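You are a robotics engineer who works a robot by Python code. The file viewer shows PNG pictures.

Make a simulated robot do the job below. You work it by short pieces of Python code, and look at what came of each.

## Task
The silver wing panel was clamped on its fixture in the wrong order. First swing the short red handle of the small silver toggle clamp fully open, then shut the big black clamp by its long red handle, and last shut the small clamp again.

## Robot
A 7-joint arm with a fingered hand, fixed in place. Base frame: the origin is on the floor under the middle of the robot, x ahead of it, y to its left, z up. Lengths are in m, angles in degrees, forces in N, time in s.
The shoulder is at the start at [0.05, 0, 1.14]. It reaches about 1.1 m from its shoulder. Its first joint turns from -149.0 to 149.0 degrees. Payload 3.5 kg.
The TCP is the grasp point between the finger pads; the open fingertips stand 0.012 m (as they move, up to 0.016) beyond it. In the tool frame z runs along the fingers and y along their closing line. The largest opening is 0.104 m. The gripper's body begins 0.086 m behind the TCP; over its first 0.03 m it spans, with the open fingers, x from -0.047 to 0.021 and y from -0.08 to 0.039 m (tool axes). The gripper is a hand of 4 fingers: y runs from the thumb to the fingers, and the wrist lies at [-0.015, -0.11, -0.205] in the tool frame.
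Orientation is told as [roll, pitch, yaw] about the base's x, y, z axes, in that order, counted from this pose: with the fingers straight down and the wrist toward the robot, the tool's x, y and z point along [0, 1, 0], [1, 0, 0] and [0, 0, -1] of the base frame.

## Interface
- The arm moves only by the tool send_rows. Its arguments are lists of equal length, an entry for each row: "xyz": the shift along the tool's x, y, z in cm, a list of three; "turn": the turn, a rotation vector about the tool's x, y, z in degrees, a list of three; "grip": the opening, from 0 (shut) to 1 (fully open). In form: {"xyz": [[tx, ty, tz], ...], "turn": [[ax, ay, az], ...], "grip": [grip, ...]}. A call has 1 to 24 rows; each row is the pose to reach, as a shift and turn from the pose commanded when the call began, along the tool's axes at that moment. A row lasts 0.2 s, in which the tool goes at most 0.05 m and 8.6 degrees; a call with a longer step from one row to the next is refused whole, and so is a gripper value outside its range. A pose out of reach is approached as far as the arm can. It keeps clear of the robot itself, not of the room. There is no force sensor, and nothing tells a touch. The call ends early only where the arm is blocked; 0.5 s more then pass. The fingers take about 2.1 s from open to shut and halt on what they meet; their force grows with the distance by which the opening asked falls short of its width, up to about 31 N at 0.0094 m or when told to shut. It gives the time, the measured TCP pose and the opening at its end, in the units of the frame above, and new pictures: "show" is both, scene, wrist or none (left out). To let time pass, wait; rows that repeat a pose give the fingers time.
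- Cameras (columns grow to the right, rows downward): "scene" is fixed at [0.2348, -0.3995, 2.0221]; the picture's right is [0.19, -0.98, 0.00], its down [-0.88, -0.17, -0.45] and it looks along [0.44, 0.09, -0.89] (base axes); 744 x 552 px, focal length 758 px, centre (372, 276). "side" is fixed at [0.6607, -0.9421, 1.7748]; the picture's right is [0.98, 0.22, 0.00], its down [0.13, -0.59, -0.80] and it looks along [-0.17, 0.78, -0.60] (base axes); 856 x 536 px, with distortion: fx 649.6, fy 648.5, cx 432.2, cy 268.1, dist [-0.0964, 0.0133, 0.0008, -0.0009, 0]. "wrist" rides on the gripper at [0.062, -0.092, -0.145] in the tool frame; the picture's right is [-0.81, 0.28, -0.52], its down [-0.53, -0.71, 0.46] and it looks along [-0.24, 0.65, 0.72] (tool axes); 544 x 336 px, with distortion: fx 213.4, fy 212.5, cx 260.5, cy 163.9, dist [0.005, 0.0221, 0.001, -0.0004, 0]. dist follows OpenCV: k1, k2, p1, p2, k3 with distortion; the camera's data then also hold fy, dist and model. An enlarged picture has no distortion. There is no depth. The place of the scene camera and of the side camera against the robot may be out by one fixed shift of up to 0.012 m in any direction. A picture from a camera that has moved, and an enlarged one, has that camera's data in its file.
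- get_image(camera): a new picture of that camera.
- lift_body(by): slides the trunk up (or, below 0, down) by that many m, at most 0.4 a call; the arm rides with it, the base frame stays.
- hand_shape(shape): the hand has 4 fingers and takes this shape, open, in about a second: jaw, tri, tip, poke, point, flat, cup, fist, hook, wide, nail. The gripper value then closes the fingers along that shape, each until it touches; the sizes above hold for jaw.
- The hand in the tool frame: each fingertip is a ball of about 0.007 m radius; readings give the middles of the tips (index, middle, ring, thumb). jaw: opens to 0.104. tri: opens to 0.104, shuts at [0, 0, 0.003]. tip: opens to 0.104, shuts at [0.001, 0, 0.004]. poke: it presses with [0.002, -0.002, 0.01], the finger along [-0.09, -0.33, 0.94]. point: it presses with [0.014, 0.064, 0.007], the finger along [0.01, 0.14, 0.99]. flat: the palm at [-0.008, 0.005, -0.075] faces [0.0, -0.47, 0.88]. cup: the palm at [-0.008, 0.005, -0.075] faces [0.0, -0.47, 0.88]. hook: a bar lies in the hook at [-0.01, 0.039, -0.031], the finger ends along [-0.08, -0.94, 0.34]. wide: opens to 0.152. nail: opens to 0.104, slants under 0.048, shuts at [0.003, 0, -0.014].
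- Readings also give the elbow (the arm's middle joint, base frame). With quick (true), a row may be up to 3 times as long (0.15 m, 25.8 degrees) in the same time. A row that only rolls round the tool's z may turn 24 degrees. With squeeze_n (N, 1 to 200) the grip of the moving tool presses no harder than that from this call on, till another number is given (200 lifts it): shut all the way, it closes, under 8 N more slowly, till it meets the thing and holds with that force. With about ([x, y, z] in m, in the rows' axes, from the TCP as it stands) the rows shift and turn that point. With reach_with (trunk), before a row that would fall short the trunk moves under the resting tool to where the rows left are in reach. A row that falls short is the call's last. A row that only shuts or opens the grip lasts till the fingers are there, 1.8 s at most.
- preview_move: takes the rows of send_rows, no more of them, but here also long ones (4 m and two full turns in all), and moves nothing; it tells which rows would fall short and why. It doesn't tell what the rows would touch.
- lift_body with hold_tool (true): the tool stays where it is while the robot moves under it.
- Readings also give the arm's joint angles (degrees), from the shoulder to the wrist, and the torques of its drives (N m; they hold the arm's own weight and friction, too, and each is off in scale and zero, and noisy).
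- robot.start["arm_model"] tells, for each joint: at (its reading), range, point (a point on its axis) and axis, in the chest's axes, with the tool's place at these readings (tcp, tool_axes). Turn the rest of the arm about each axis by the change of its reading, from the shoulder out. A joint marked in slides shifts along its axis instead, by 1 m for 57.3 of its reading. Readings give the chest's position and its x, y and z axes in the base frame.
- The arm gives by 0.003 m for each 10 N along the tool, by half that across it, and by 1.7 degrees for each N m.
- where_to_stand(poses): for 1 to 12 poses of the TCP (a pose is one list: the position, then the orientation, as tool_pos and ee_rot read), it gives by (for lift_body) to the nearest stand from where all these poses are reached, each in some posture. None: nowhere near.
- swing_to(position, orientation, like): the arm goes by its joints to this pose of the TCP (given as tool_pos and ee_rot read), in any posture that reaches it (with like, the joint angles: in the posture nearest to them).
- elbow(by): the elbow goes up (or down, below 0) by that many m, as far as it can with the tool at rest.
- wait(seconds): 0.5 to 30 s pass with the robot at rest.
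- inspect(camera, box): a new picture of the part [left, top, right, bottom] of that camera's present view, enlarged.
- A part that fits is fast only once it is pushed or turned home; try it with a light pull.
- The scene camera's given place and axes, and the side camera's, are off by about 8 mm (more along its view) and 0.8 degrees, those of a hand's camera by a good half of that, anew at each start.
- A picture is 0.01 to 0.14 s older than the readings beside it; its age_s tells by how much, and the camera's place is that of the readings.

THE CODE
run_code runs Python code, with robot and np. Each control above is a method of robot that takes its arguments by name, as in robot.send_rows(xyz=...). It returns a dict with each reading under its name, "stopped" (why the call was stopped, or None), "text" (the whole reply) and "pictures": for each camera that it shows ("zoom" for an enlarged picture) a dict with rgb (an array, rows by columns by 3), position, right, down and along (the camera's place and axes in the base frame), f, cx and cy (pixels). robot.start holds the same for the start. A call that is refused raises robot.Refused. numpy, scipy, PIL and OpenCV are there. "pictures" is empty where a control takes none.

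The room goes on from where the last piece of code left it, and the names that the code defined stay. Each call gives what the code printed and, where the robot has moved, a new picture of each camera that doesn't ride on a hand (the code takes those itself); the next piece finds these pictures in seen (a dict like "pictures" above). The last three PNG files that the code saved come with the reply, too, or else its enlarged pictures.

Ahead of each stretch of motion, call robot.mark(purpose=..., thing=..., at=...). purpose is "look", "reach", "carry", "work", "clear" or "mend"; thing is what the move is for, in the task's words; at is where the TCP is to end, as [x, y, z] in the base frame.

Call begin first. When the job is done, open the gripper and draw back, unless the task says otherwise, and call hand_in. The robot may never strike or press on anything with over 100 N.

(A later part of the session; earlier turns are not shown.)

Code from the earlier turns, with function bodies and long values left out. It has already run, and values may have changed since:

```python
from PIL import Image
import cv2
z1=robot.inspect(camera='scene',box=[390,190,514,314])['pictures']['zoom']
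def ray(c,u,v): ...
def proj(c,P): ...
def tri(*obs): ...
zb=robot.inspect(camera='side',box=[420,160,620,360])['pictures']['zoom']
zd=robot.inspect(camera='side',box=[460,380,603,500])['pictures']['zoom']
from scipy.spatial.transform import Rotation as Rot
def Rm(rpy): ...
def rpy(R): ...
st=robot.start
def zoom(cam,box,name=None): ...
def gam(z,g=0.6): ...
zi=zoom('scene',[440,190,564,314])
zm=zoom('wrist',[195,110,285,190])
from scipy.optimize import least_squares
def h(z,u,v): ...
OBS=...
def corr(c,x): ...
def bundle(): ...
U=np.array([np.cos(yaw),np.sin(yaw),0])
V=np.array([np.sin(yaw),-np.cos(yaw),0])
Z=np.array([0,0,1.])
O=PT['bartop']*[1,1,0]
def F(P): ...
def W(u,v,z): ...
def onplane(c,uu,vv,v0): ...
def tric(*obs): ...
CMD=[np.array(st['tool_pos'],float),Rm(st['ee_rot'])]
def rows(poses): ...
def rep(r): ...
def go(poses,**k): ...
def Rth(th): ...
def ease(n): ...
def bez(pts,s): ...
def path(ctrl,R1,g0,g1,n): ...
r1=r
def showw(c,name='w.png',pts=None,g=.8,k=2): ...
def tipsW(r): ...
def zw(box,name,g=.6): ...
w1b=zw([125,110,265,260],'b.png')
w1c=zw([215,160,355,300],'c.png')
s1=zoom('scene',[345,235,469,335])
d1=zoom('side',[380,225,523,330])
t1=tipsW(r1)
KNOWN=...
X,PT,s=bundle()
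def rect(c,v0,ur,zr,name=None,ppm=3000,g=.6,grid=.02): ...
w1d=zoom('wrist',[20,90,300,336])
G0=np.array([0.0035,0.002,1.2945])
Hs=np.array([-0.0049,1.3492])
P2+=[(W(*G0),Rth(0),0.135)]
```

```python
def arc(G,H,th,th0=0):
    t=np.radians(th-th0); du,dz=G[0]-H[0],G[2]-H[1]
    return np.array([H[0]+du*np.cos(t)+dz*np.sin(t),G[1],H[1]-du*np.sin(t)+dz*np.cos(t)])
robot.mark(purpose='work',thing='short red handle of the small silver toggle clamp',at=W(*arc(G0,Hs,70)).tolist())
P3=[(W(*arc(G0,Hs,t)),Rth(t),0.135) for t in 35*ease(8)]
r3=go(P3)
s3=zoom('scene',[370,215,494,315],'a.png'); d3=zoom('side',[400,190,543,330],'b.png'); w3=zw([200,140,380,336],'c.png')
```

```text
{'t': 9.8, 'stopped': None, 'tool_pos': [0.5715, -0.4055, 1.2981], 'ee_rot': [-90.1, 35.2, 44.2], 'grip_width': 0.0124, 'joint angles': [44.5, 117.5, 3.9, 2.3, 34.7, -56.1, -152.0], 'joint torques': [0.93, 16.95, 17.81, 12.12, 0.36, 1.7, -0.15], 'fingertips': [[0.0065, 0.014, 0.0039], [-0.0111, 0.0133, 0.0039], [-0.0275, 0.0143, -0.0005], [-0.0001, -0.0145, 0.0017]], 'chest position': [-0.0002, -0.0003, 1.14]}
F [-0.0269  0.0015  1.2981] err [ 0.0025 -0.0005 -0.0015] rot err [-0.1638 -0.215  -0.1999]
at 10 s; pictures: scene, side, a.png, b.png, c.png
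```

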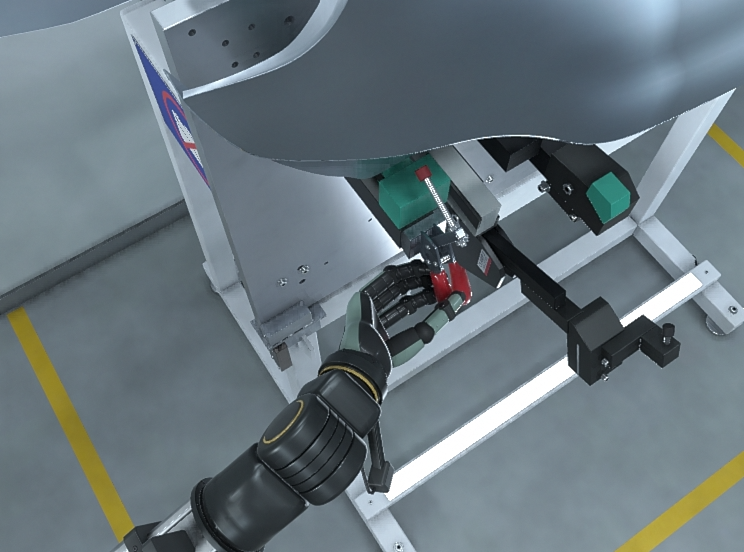

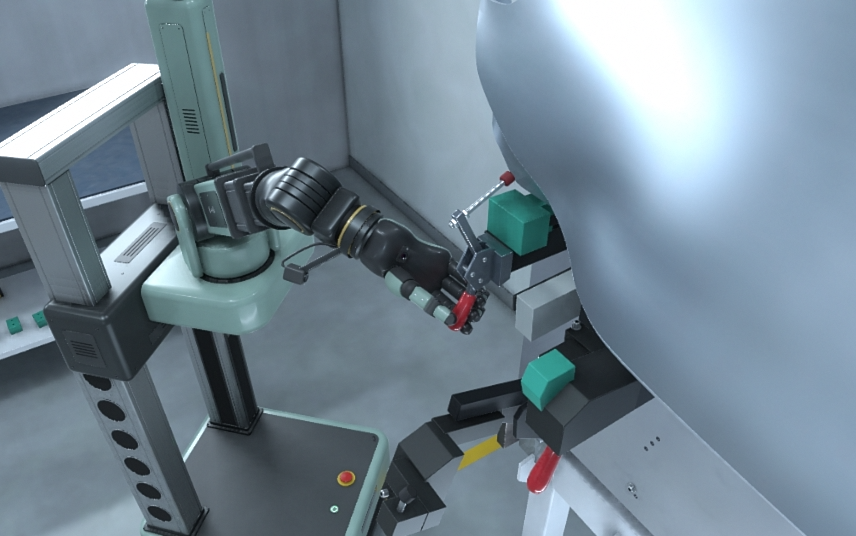

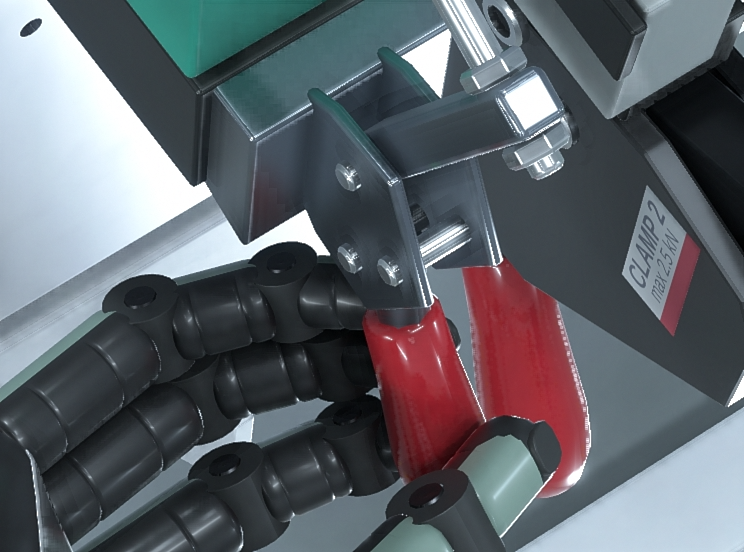

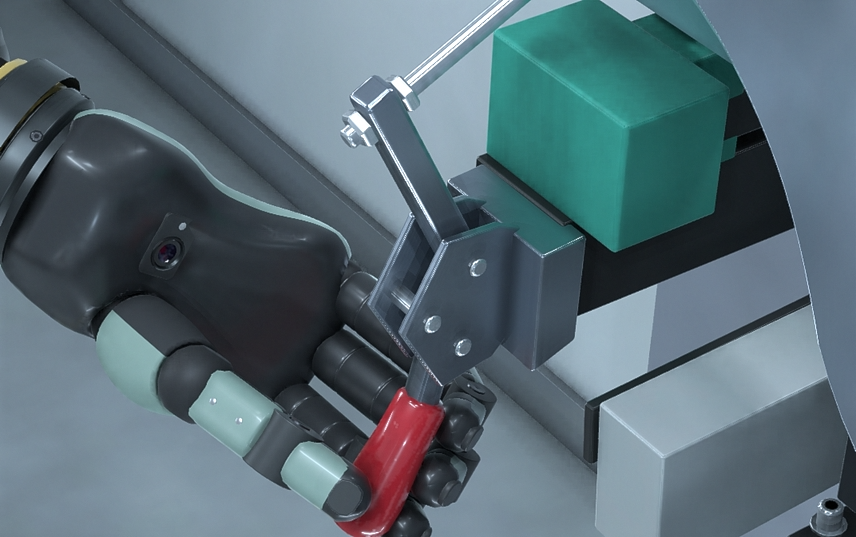

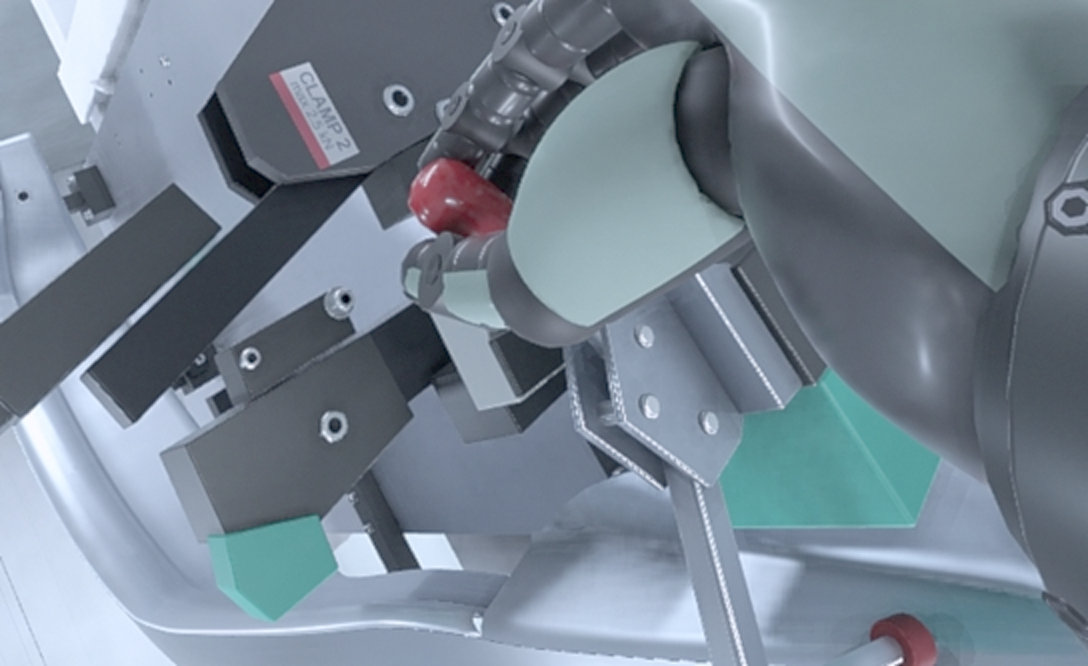

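```python
d3b=zoom('side',[410,170,580,345])
A1=rect(zb,0.0,(-0.09,0.07),(1.26,1.49),ppm=3500,g=.8,grid=.01)
A2=rect(d3b,0.0,(-0.09,0.07),(1.26,1.49),ppm=3500,g=.8,grid=.01)
Image.fromarray(np.hstack([A1,A2])).save('a.png')
print(tric((s3,532,100),(d3,370,92)), tric((s3,546,166),(d3,350,135)))
```

```text
(array([-0.0308,  0.0008,  1.4347]), [0.0003, 0.0003]) (array([-0.0369,  0.0005,  1.4235]), [0.0002, 0.0002])
at 10 s; pictures: a.png
```

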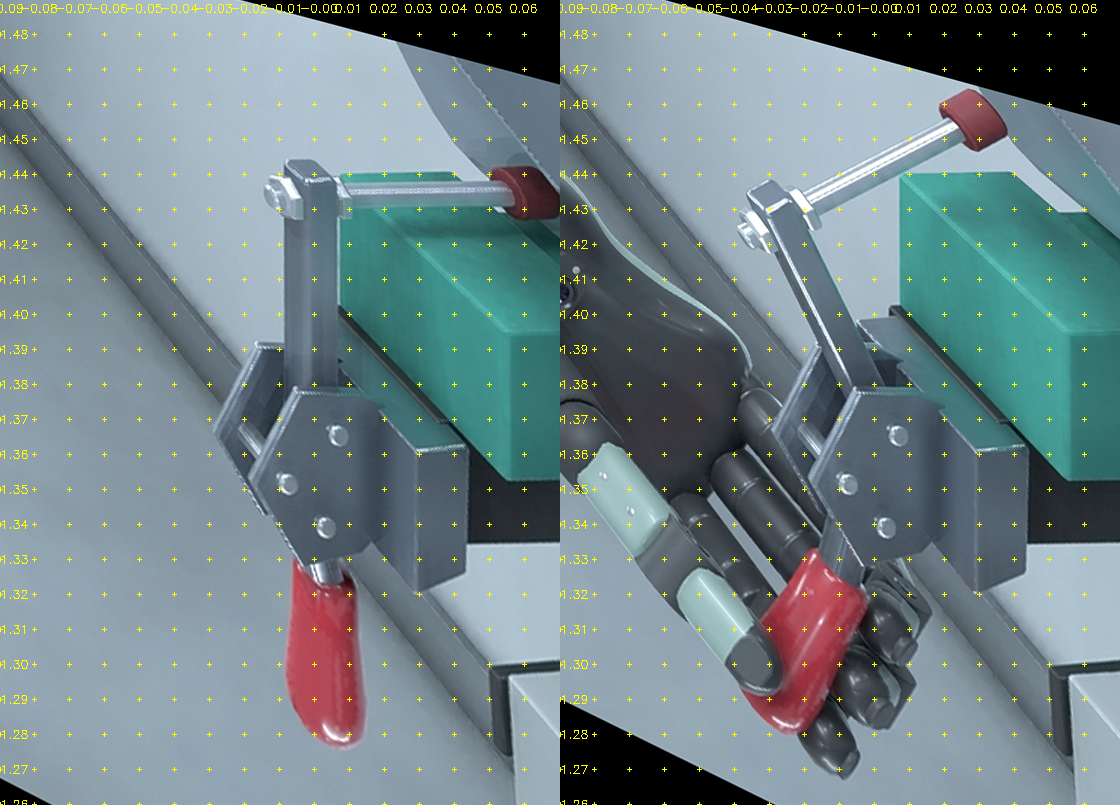

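```python
P4=[(W(*arc(G0,Hs,t)),Rth(t),0.135) for t in 35+30*ease(6)]
r4=go(P4)
def sview(name='a.png'):
    d=zoom('side',[390,170,560,345]); rect(d,0.0,(-0.11,0.07),(1.26,1.49),name,ppm=3500,g=.8,grid=.01); return d
d4=sview(); w4=zw([200,140,380,336],'c.png')
```

```text
{'t': 11.8, 'stopped': None, 'tool_pos': [0.5569, -0.4212, 1.3178], 'ee_rot': [-89.4, 65.3, 44.6], 'grip_width': 0.0146, 'joint angles': [41.0, 122.3, 4.6, 3.1, 11.5, -66.7, -161.5], 'joint torques': [1.47, 17.65, 19.88, 13.03, -0.58, 1.71, -0.1], 'fingertips': [[0.0065, 0.0158, 0.0039], [-0.0112, 0.0155, 0.0039], [-0.0275, 0.0143, -0.0005], [-0.0001, -0.0145, 0.0017]], 'chest position': [0.0003, -0.0004, 1.14]}
F [-0.0483  0.0026  1.3178] err [ 0.0027  0.0006 -0.0007] rot err [-0.2506  0.0556 -0.3013]
at 12 s; pictures: scene, side, a.png, c.png
```

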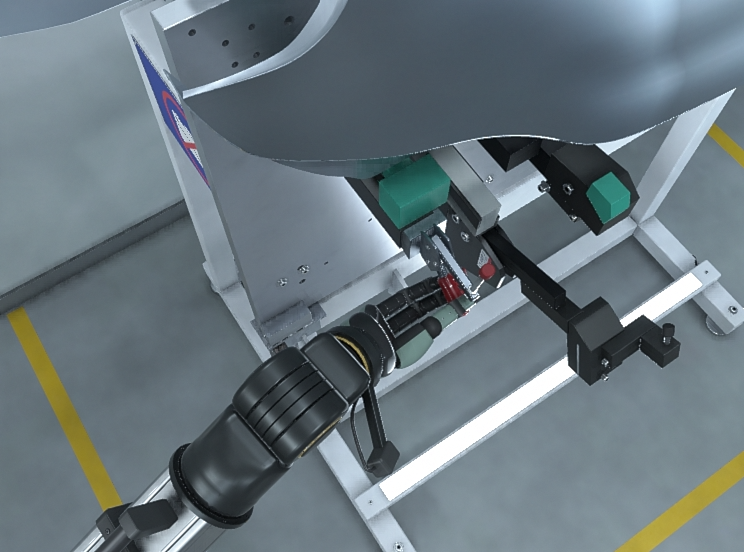

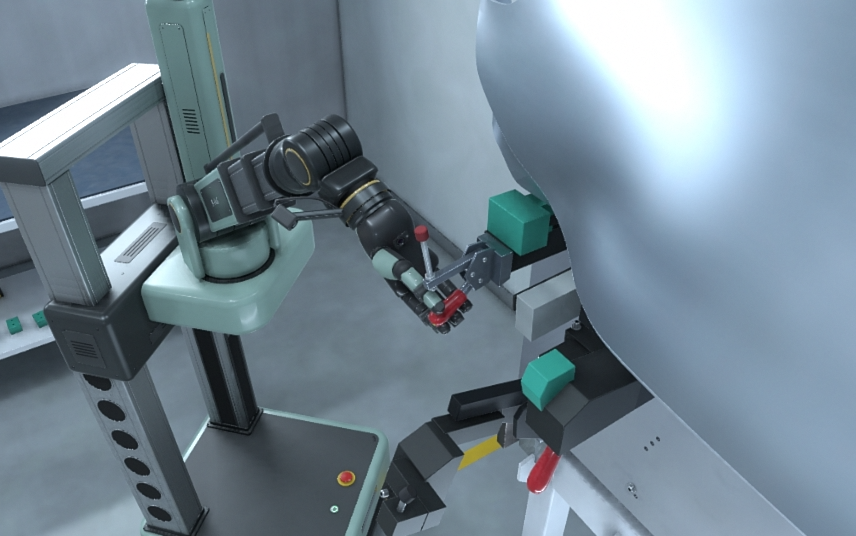

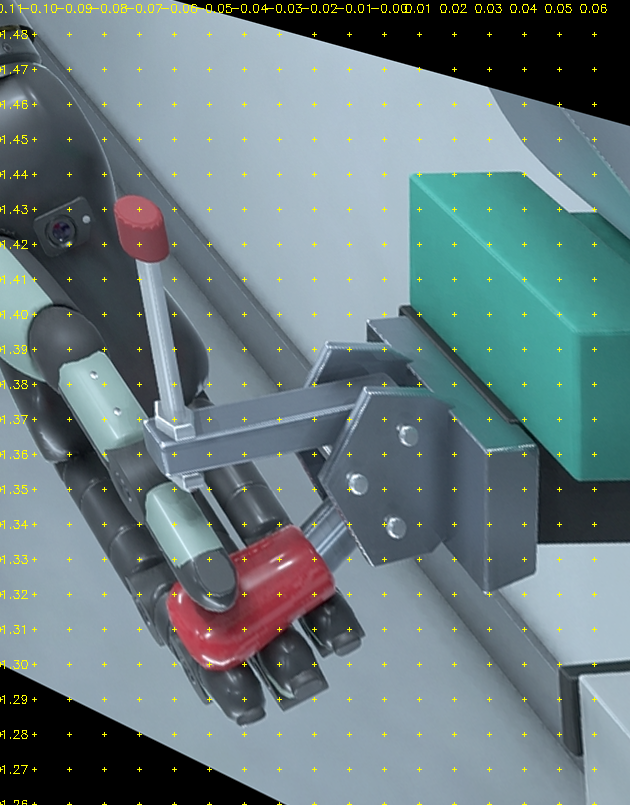

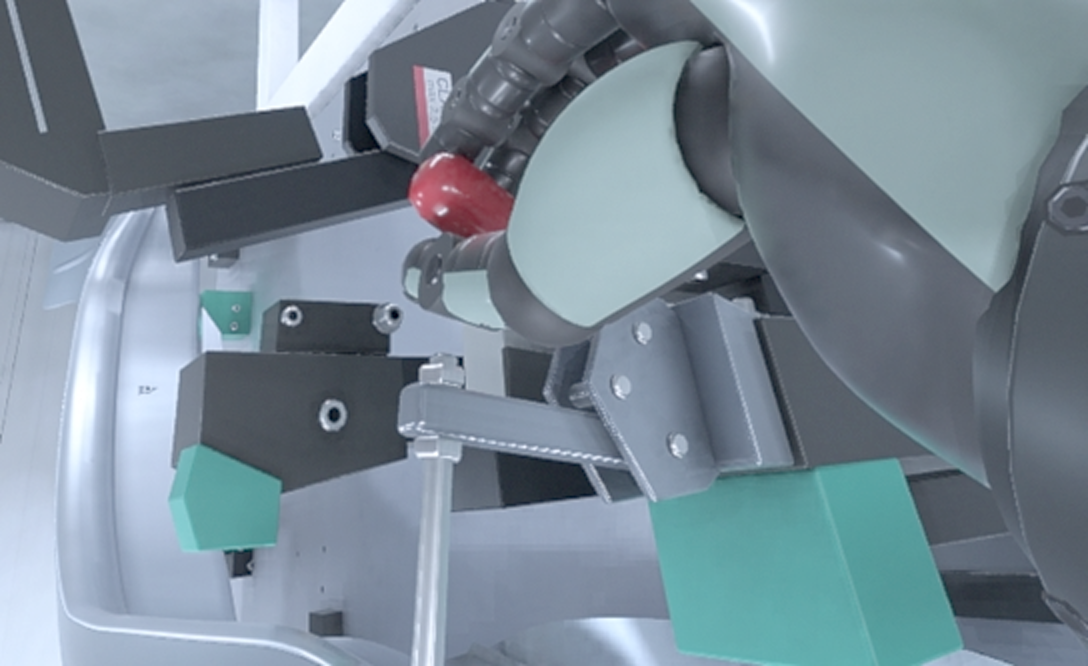

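```python
P5=[(W(*arc(G0,Hs,t)),Rth(t),0.135) for t in (66.5,68)]
r5=go(P5)
d5=sview(); 
def redc(z,box=None):
    a=z['rgb'].astype(int); m=((a[...,0]-a[...,1])>45).astype(np.uint8)
    n,l,stt,c=cv2.connectedComponentsWithStats(m)
    return [(stt[i,4],c[i].round(1)) for i in range(1,n) if stt[i,4]>150]
print(redc(d4),redc(d5))
```

```text
{'t': 12.8, 'stopped': None, 'tool_pos': [0.5567, -0.4205, 1.3188], 'ee_rot': [-90.2, 68.3, 44.0], 'grip_width': 0.0143, 'joint angles': [40.4, 122.5, 4.6, 3.1, 9.2, -67.0, -162.8], 'joint torques': [2.93, 20.77, 22.72, 15.91, -0.83, 2.81, -0.18], 'fingertips': [[0.0055, 0.0167, 0.0046], [-0.012, 0.0155, 0.0045], [-0.0275, 0.0143, -0.0005], [-0.0001, -0.0145, 0.0017]], 'chest position': [0.0022, -0.0012, 1.1393]}
F [-0.0479  0.002   1.3188] err [ 0.0045  0.     -0.0021] rot err [-0.0005 -0.2    -0.3   ]
[(np.int32(1536), array([262.7, 194.5])), (np.int32(4873), array([346. , 422.9]))] [(np.int32(1542), array([262.7, 194.5])), (np.int32(4936), array([345.1, 423.5]))]
at 13 s; pictures: scene, side, a.png
```

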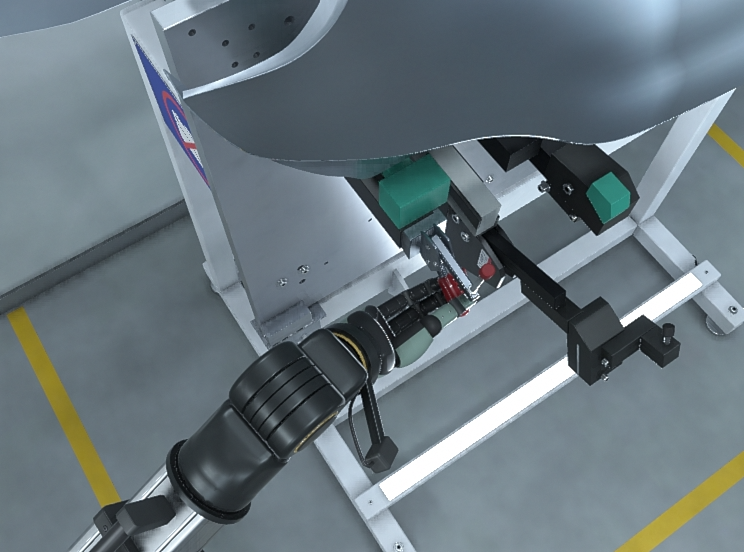

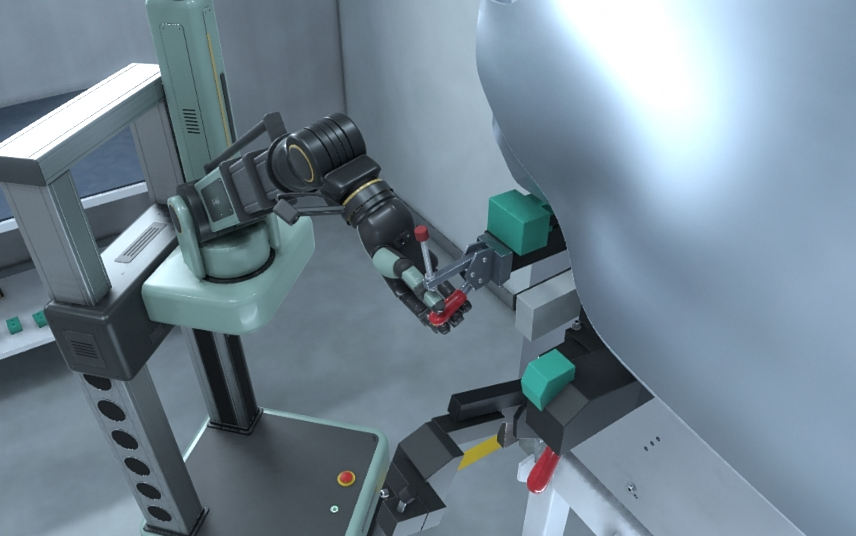

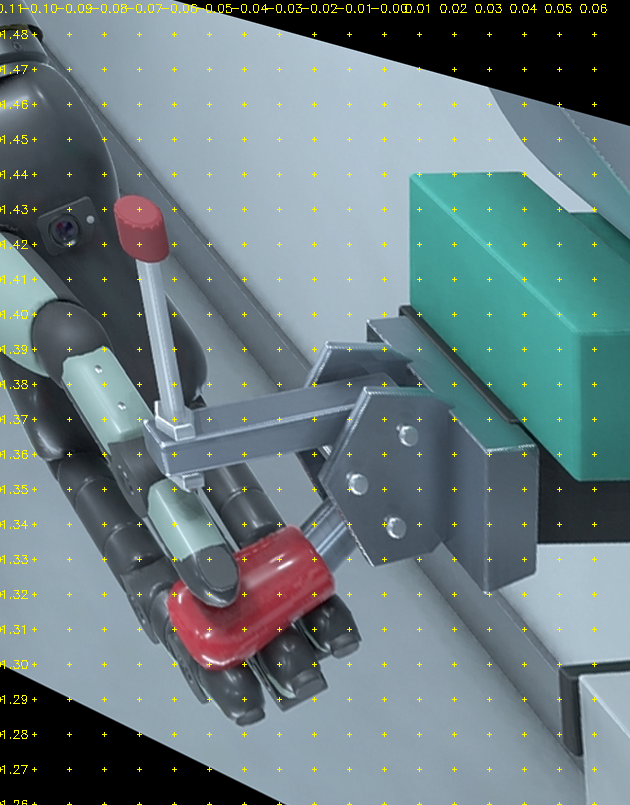

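```python
AM=st['arm_model']
def fk(q,chest=np.array([-0.0012,-0.0003,1.1385])):
    T=np.eye(4)
    for i in range(7):
        a=np.array(AM['axis'][i]); a=a/np.linalg.norm(a); p=np.array(AM['point'][i]); d=q[i]-AM['at'][i]; M=np.eye(4)
        if AM['slides'][i]: M[:3,3]=a*d/57.3
        else:
            Rr=Rot.from_rotvec(a*np.radians(d)).as_matrix(); M[:3,:3]=Rr; M[:3,3]=p-Rr@p
        T=T@M
    return T[:3,:3]@np.array(AM['tcp'])+T[:3,3]+chest, T[:3,:3]@np.array(AM['tool_axes']).T
def ik(p,R,q0,chest=np.array([-0.0012,-0.0003,1.1385])):
    def f(q):
        pp,RR=fk(q,chest); return np.r_[(pp-p)*100,Rot.from_matrix(R.T@RR).as_rotvec(degrees=True)*.3,(q[2]-q[3])*.01]
    return least_squares(f,q0).x
print(fk(r5['joint angles'])[0],r5['tool_pos'])
Gb=np.array([0.044,0.104,1.083]); Hb=np.array([0.039,1.247])
for tilt in (0,15,-15):
    q=np.array(r5['joint angles'],float); print('tilt',tilt)
    for t in (23,40,60,80,93,105):
        R=Rth(t)@Rot.from_euler('x',tilt,degrees=True).as_matrix()
        q=ik(W(*arc(Gb,Hb,t,23)),R,q); print(t,arc(Gb,Hb,t,23),q.round(1))
```

```text
[ 0.5557 -0.4204  1.3184] [0.5567, -0.4205, 1.3188]
tilt 0
23 [0.044 0.104 1.083] [  38.9   90.1    4.5    4.5   62.4  -30.6 -174.4]
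40 [-0.0042  0.104   1.0887] [  41.7   93.3    4.4    4.4   42.7  -36.2 -171. ]
60 [-0.0557  0.104   1.113 ] [  43.7   98.     4.5    4.5   23.1  -43.1 -171.2]
80 [-0.0958  0.104   1.1535] [  43.9  102.9    4.8    4.8    5.7  -49.5 -174.4]
93 [-0.1134  0.104   1.1862] [  43.1  105.9    5.     5.    -5.1  -53.  -177.5]
105 [-0.1227  0.104   1.2192] [  41.8  108.3    5.2    5.2  -15.   -55.8 -180.9]
tilt 15
23 [0.044 0.104 1.083] [  33.1   87.8    4.1    4.1   50.3   -9.7 -162.4]
40 [-0.0042  0.104   1.0887] [  36.9   89.6    3.9    3.9   30.4  -15.7 -159.3]
60 [-0.0557  0.104   1.113 ] [  40.5   93.     3.8    3.8   14.7  -22.7 -163.6]
80 [-0.0958  0.104   1.1535] [  42.7   97.5    3.9    3.9    1.5  -29.2 -170.8]
93 [-0.1134  0.104   1.1862] [  43.3  100.7    4.     4.    -6.6  -32.9 -176.1]
105 [-0.1227  0.104   1.2192] [  43.2  103.6    4.2    4.2  -14.1  -35.8 -181.4]
tilt -15
23 [0.044 0.104 1.083] [  43.7   92.     5.4    5.4   64.8  -50.7 -176.5]
40 [-0.0042  0.104   1.0887] [  45.7   96.2    5.5    5.5   46.5  -55.9 -174. ]
60 [-0.0557  0.104   1.113 ] [  46.2  101.6    5.7    5.7   26.6  -62.3 -173.7]
80 [-0.0958  0.104   1.1535] [  44.9  106.6    6.1    6.1    7.7  -68.2 -175.8]
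93 [-0.1134  0.104   1.1862] [  43.   109.3    6.4    6.4   -4.4  -71.5 -178.1]
105 [-0.1227  0.104   1.2192] [  40.8  111.4    6.7    6.7  -15.6  -74.  -180.7]
at 13 s; pictures: none, as the robot has not moved
```

```python
for dz,tx,ty in [(0,0,10),(0,0,-10),(0,10,10),(0,10,-10),(0,10,15),(0,10,-15),(-.1,0,0),(-.15,0,0),(-.2,0,0),(-.15,10,0)]:
    q=np.array(r5['joint angles'],float); out=[]
    for t in (23,60,93,105):
        R=Rth(t)@Rot.from_euler('xy',[tx,ty],degrees=True).as_matrix()
        q=ik(W(*arc(Gb,Hb,t,23)),R,q,np.array([-0.0012,-0.0003,1.1385+dz])); out.append(q[[1,2,4,5,6]].round(0).tolist())
    print(dz,tx,ty,out)
```

```text
0 0 10 [[93.0, 5.0, 43.0, -34.0, -150.0], [100.0, 5.0, 8.0, -46.0, -153.0], [105.0, 5.0, -18.0, -55.0, -161.0], [107.0, 5.0, -28.0, -57.0, -165.0]]
0 0 -10 [[87.0, 4.0, 84.0, -32.0, -201.0], [96.0, 4.0, 39.0, -43.0, -191.0], [106.0, 5.0, 8.0, -54.0, -194.0], [109.0, 5.0, -2.0, -57.0, -196.0]]
0 10 10 [[92.0, 4.0, 25.0, -23.0, -133.0], [97.0, 4.0, -3.0, -35.0, -143.0], [102.0, 5.0, -24.0, -42.0, -156.0], [104.0, 5.0, -32.0, -44.0, -162.0]]
0 10 -10 [[85.0, 4.0, 99.0, -20.0, -215.0], [93.0, 4.0, 44.0, -30.0, -196.0], [103.0, 4.0, 13.0, -41.0, -198.0], [106.0, 5.0, 3.0, -45.0, -201.0]]
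0 10 15 [[94.0, 5.0, 16.0, -28.0, -122.0], [98.0, 5.0, -10.0, -39.0, -134.0], [102.0, 5.0, -32.0, -45.0, -148.0], [103.0, 5.0, -40.0, -47.0, -153.0]]
0 10 -15 [[83.0, 4.0, 111.0, -24.0, -230.0], [92.0, 4.0, 56.0, -32.0, -209.0], [103.0, 4.0, 22.0, -44.0, -207.0], [107.0, 5.0, 11.0, -47.0, -209.0]]
-0.1 0 0 [[100.0, 5.0, 50.0, -36.0, -159.0], [108.0, 5.0, 20.0, -52.0, -166.0], [115.0, 6.0, -5.0, -62.0, -178.0], [117.0, 6.0, -14.0, -64.0, -183.0]]
-0.15 0 0 [[105.0, 5.0, 45.0, -40.0, -153.0], [112.0, 6.0, 19.0, -57.0, -164.0], [119.0, 7.0, -4.0, -66.0, -179.0], [121.0, 7.0, -13.0, -68.0, -184.0]]
-0.2 0 0 [[110.0, 5.0, 41.0, -43.0, -148.0], [117.0, 6.0, 18.0, -61.0, -163.0], [123.0, 7.0, -4.0, -70.0, -179.0], [125.0, 8.0, -13.0, -72.0, -185.0]]
-0.15 10 0 [[104.0, 5.0, 31.0, -28.0, -141.0], [110.0, 5.0, 13.0, -44.0, -160.0], [117.0, 6.0, -5.0, -54.0, -179.0], [119.0, 6.0, -12.0, -56.0, -185.0]]
at 13 s; pictures: none, as the robot has not moved
```

```python
def Rb(t): return Rth(t)@Rot.from_euler('y',10,degrees=True).as_matrix()
Gs=arc(G0,Hs,62.5)
robot.mark(purpose='clear',thing='short red handle of the small silver toggle clamp',at=W(Gs[0],-0.035,Gs[2]).tolist())
P6=[(W(*arc(G0,Hs,65.5)),Rth(65),0.2),(W(*Gs),Rth(62),0.26),(W(*Gs)-0.003*V,Rth(61),0.26),(W(*Gs)-0.012*V,Rth(61),0.26),(W(*Gs)-0.025*V,Rth(61),0.27),(W(*Gs)-0.037*V,Rth(61),0.3)]
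r6=go(P6)
Gb=np.array([0.0435,0.105,1.083])
robot.mark(purpose='reach',thing='long red handle of the big black clamp',at=W(*Gb).tolist())
pre=W(*Gb)-0.055*Rb(23)[:,2]
P7=path([W(-0.04,-0.05,1.22),W(0.045,-0.03,1.11),pre],Rb(23),0.3,0.53,14)
print([F(p).round(3).tolist() for p,_,_ in P7])
pv=robot.preview_move(**rows(P7))['text']; print(pv)
if 'every row is in reach' in pv:
    r7=go(P7)
    w7=robot.get_image(camera='wrist')['pictures']['wrist']; w7['cam']='wrist'
    showw(w7,pts=[PT[n] for n in PT]+list(tipsW(r7)))
    d7=sview(); print(redc(d7))
```

```text
{'t': 14.5, 'stopped': None, 'tool_pos': [0.5296, -0.3938, 1.3156], 'ee_rot': [-90.6, 61.1, 43.4], 'grip_width': 0.0296, 'joint angles': [41.5, 124.1, 3.6, 2.1, 14.1, -67.3, -159.1], 'joint torques': [0.24, 13.51, 20.96, 14.23, 0.16, 0.9, -0.07], 'fingertips': [[0.0066, 0.0219, 0.0039], [-0.0107, 0.0218, 0.0047], [-0.027, 0.0225, 0.0], [-0.0011, -0.0238, 0.003]], 'chest position': [-0.0007, -0.0001, 1.1404]}
F [-0.0489 -0.036   1.3156] err [ 0.0007 -0.001  -0.0009] rot err [ 0.2899 -0.075  -0.1015]
[[-0.048, -0.037, 1.304], [-0.045, -0.038, 1.288], [-0.039, -0.039, 1.268], [-0.032, -0.039, 1.246], [-0.022, -0.038, 1.222], [-0.011, -0.034, 1.198], [0.002, -0.028, 1.175], [0.014, -0.02, 1.153], [0.024, -0.01, 1.135], [0.033, 0.002, 1.12], [0.04, 0.015, 1.108], [0.044, 0.029, 1.1], [0.046, 0.041, 1.095], [0.047, 0.051, 1.092]]
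every row is in reach
fingertips at the last pose, as now bent (base frame): [[0.674, -0.379, 1.077], [0.681, -0.376, 1.092], [0.685, -0.37, 1.107], [0.646, -0.406, 1.101]]
{'t': 17.8, 'stopped': None, 'tool_pos': [0.6601, -0.3886, 1.0919], 'ee_rot': [-80.1, 23.1, 43.6], 'grip_width': 0.0537, 'joint angles': [36.1, 94.6, 3.9, 2.5, 39.3, -33.8, -146.2], 'joint torques': [-0.88, 15.8, 3.51, 1.25, 0.36, 0.72, -0.06], 'fingertips': [[0.0062, 0.0339, 0.0043], [-0.0108, 0.0336, 0.0039], [-0.0264, 0.0351, 0.0009], [0.0001, -0.0349, 0.0028]], 'chest position': [-0.0003, -0.0003, 1.1404]}
F [0.0486 0.0509 1.0919] err [0.0014 0.     0.0001] rot err [ 0.3798  0.0566 -0.0349]
[(np.int32(1531), array([262.9, 194.5])), (np.int32(5848), array([341.1, 423.3]))]
at 18 s; pictures: scene, side, w.png, a.png
```

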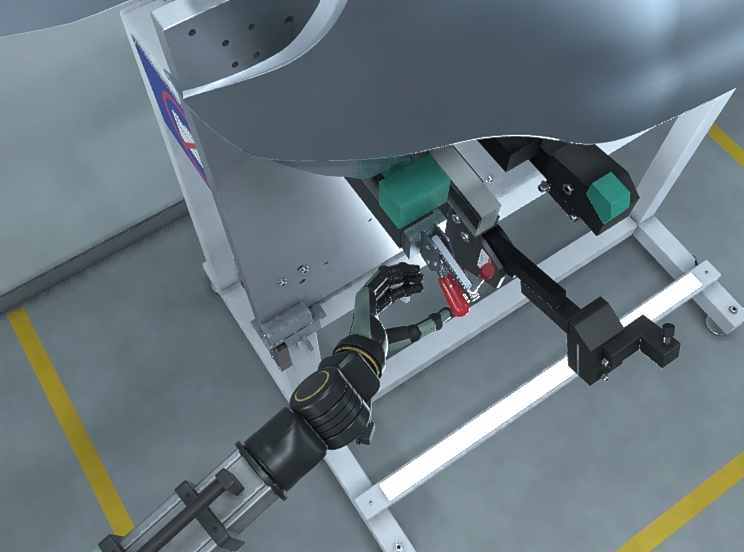

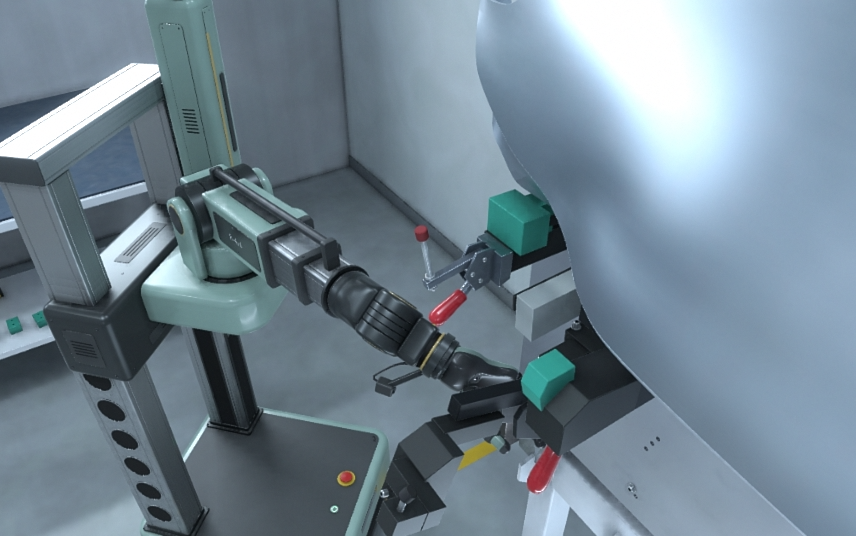

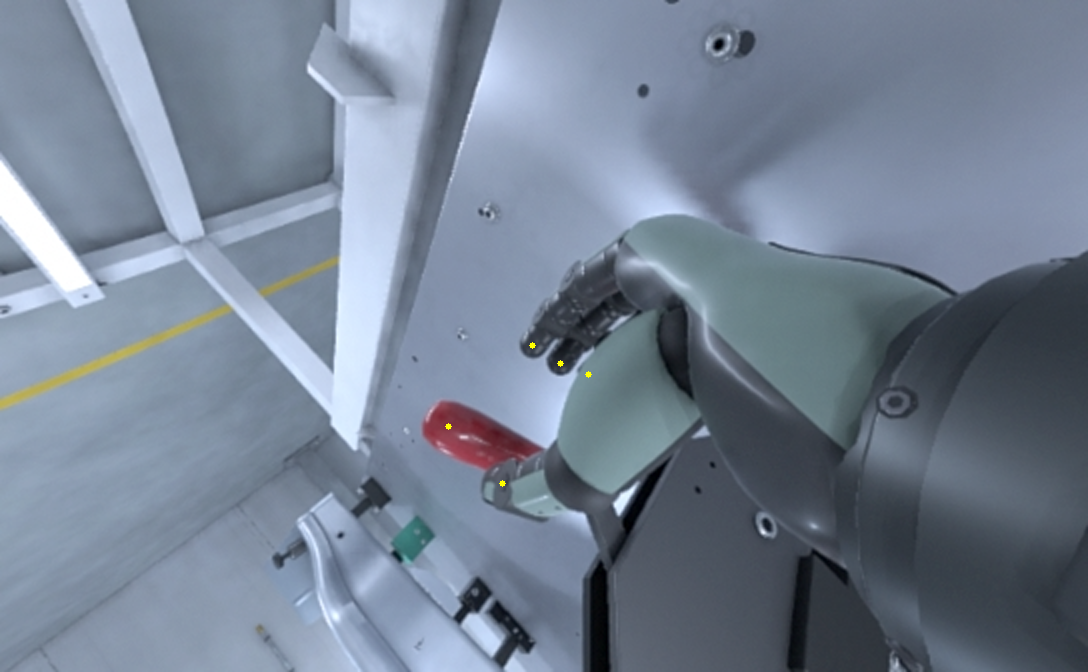

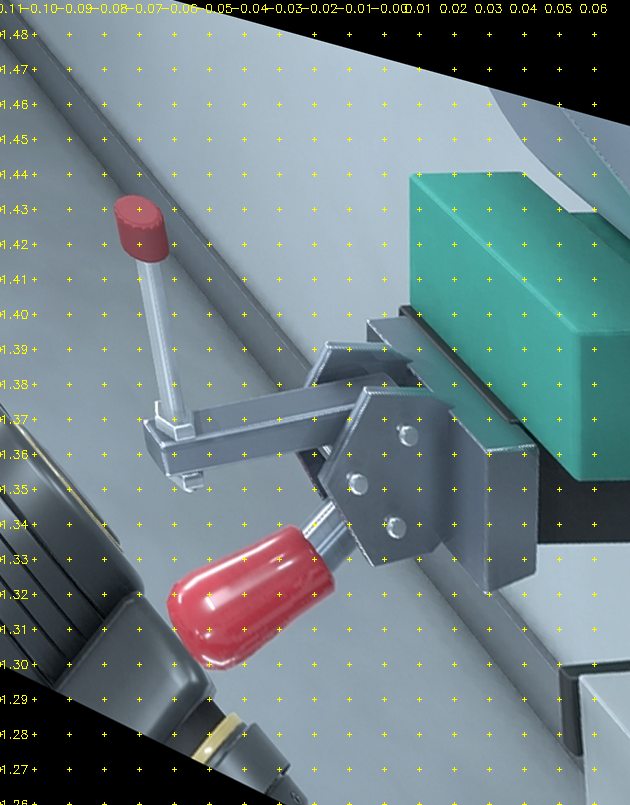

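```python
w7a=zw([195,155,315,265],'a.png',.7); w7b=zw([270,210,420,336],'b.png',.45)
w7c=zoom('wrist',[190,130,480,336])
rect(w7c,0.1,(-0.04,0.18),(1.03,1.27),'c.png',ppm=3500,g=.5,grid=.01);
```

```text
at 18 s; pictures: a.png, b.png, c.png
```

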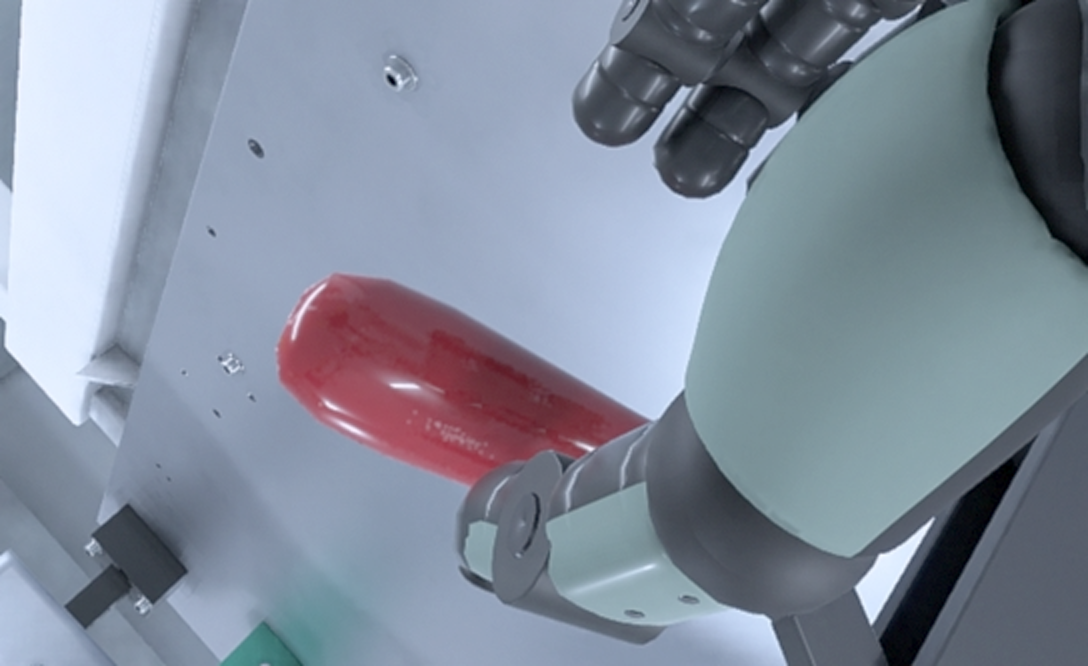

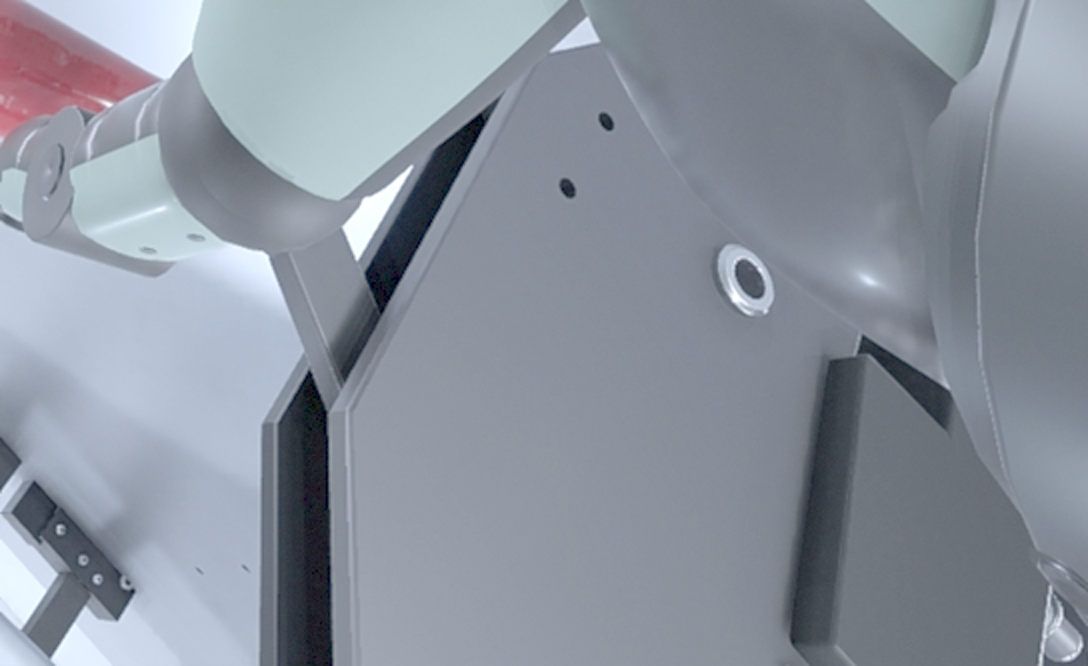

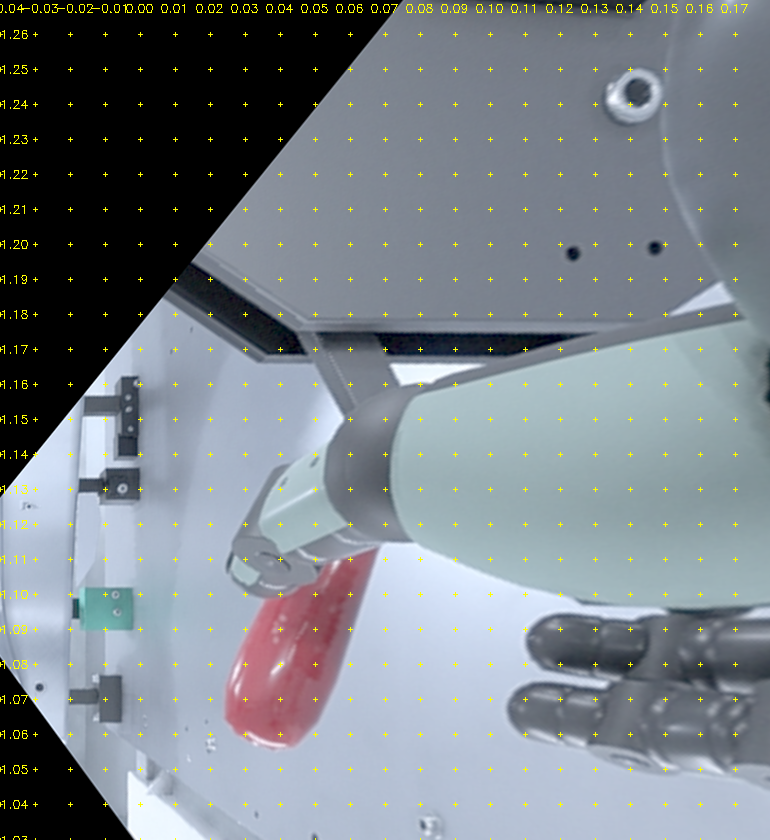

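```python
Gb=np.array([0.0432,0.105,1.083]); Hb=np.array([0.039,1.24])
P8=path([W(*Gb)],Rb(23),0.53,0.40,5)+[(W(*Gb),Rb(23),0.225)]
r8=go(P8)
w8=zoom('wrist',[190,130,400,336]); d8=zoom('side',[360,340,640,520])
robot.mark(purpose='work',thing='long red handle of the big black clamp',at=W(*arc(Gb,Hb,93,23)).tolist())
P9=[(W(*arc(Gb,Hb,t,23)),Rb(t),0.225) for t in (24,25.5,27)]
r9=go(P9)
w9=zoom('wrist',[190,130,400,336]); d9=zoom('side',[360,340,640,520])
Image.fromarray(np.hstack([gam(d8,.7),gam(d9,.7)])).save('a.png')
Image.fromarray(np.hstack([gam(w8,.7),gam(w9,.7)])).save('b.png')
```

```text
{'t': 20.5, 'stopped': None, 'tool_pos': [0.6941, -0.4308, 1.0837], 'ee_rot': [-80.1, 23.1, 43.7], 'grip_width': 0.0227, 'joint angles': [37.5, 93.3, 5.4, 4.0, 42.3, -33.8, -149.7], 'joint torques': [-0.82, 16.76, 1.52, 0.44, 0.25, 0.64, -0.04], 'fingertips': [[0.0058, 0.0176, 0.0039], [-0.0104, 0.0179, 0.0039], [-0.0267, 0.0186, 0.0001], [0.0004, -0.0198, 0.0027]], 'chest position': [-0.0004, -0.0005, 1.1404]}
F [0.0438 0.1049 1.0837] err [ 0.0006 -0.0001  0.0007] rot err [ 0.2892  0.0175 -0.0508]
{'t': 21.8, 'stopped': None, 'tool_pos': [0.6871, -0.4377, 1.0816], 'ee_rot': [-80.1, 26.9, 43.8], 'grip_width': 0.0245, 'joint angles': [37.9, 93.8, 5.4, 4.0, 38.2, -35.1, -149.4], 'joint torques': [2.11, 18.25, 0.63, -0.74, -0.08, 0.97, -0.08], 'fingertips': [[0.0054, 0.0214, 0.0043], [-0.0109, 0.0208, 0.0036], [-0.0265, 0.0202, -0.0001], [0.0004, -0.0198, 0.0027]], 'chest position': [0.0004, -0.0001, 1.1401]}
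F [0.0339 0.105  1.0816] err [ 0.0017 -0.     -0.0015] rot err [ 0.1583 -0.0094  0.1293]
at 22 s; pictures: scene, side, a.png, b.png
```

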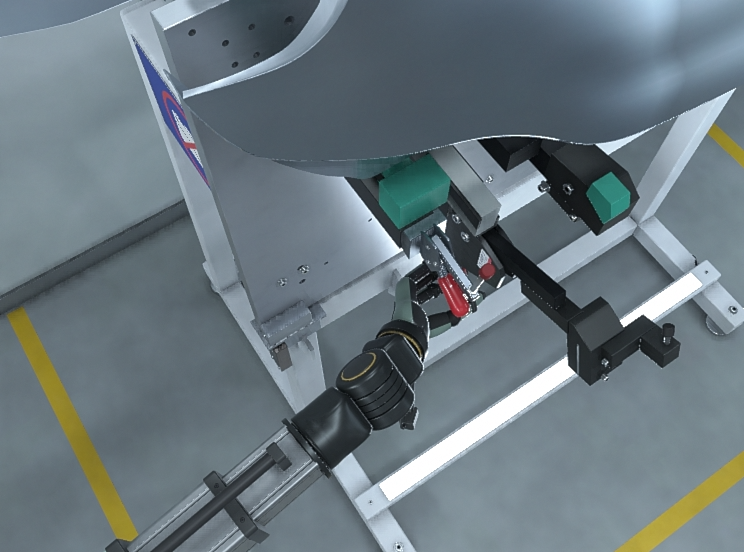

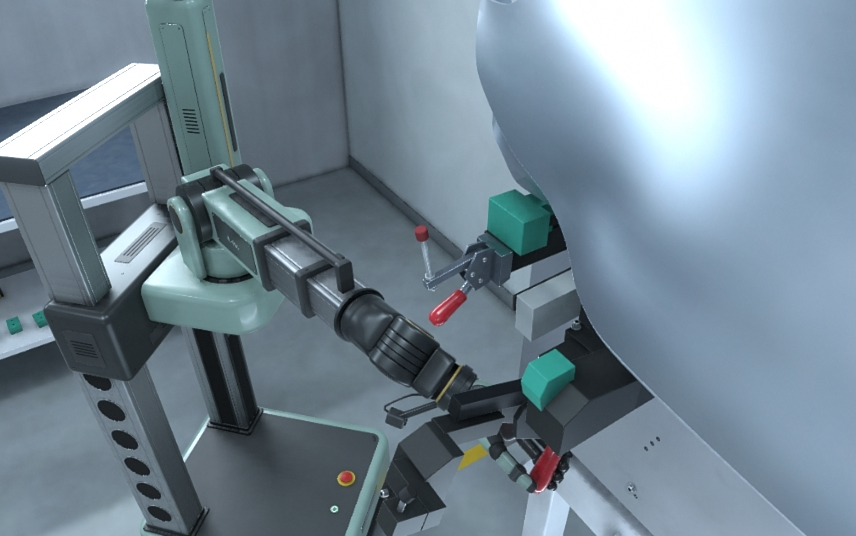

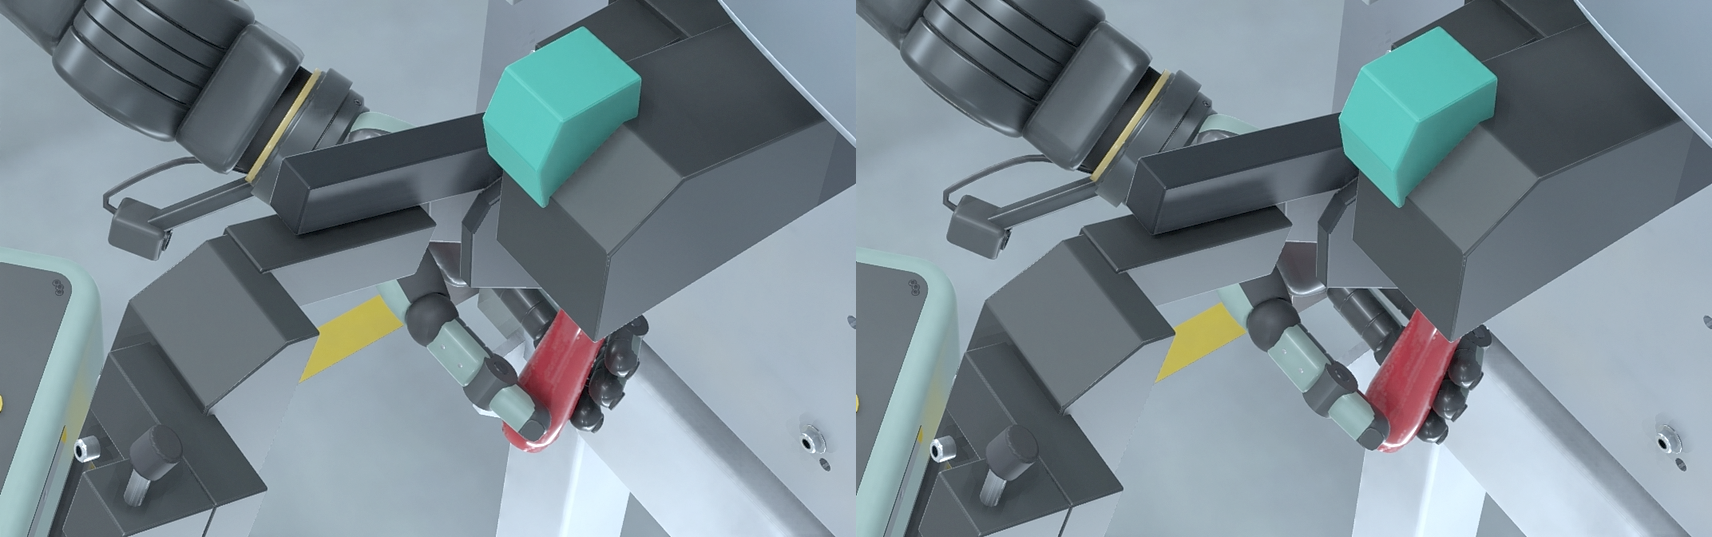

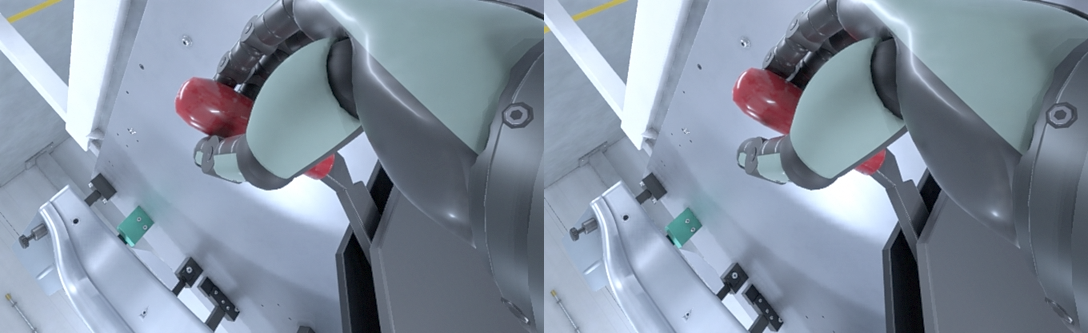

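```python
d9b=zoom('side',[460,380,603,500])
a=cv2.cvtColor(zd['rgb'],cv2.COLOR_RGB2GRAY); b=cv2.cvtColor(d9b['rgb'],cv2.COLOR_RGB2GRAY)
Image.fromarray(np.vstack([gam(d9b,.7),np.dstack([a,b,b])])).save('a.png')
A1=rect(w8,0.1,(0.0,0.12),(1.04,1.2),ppm=5000,g=.6,grid=.01);A2=rect(w9,0.1,(0.0,0.12),(1.04,1.2),ppm=5000,g=.6,grid=.01)
Image.fromarray(np.hstack([A1,A2])).save('b.png')
```

```text
at 22 s; pictures: a.png, b.png
```

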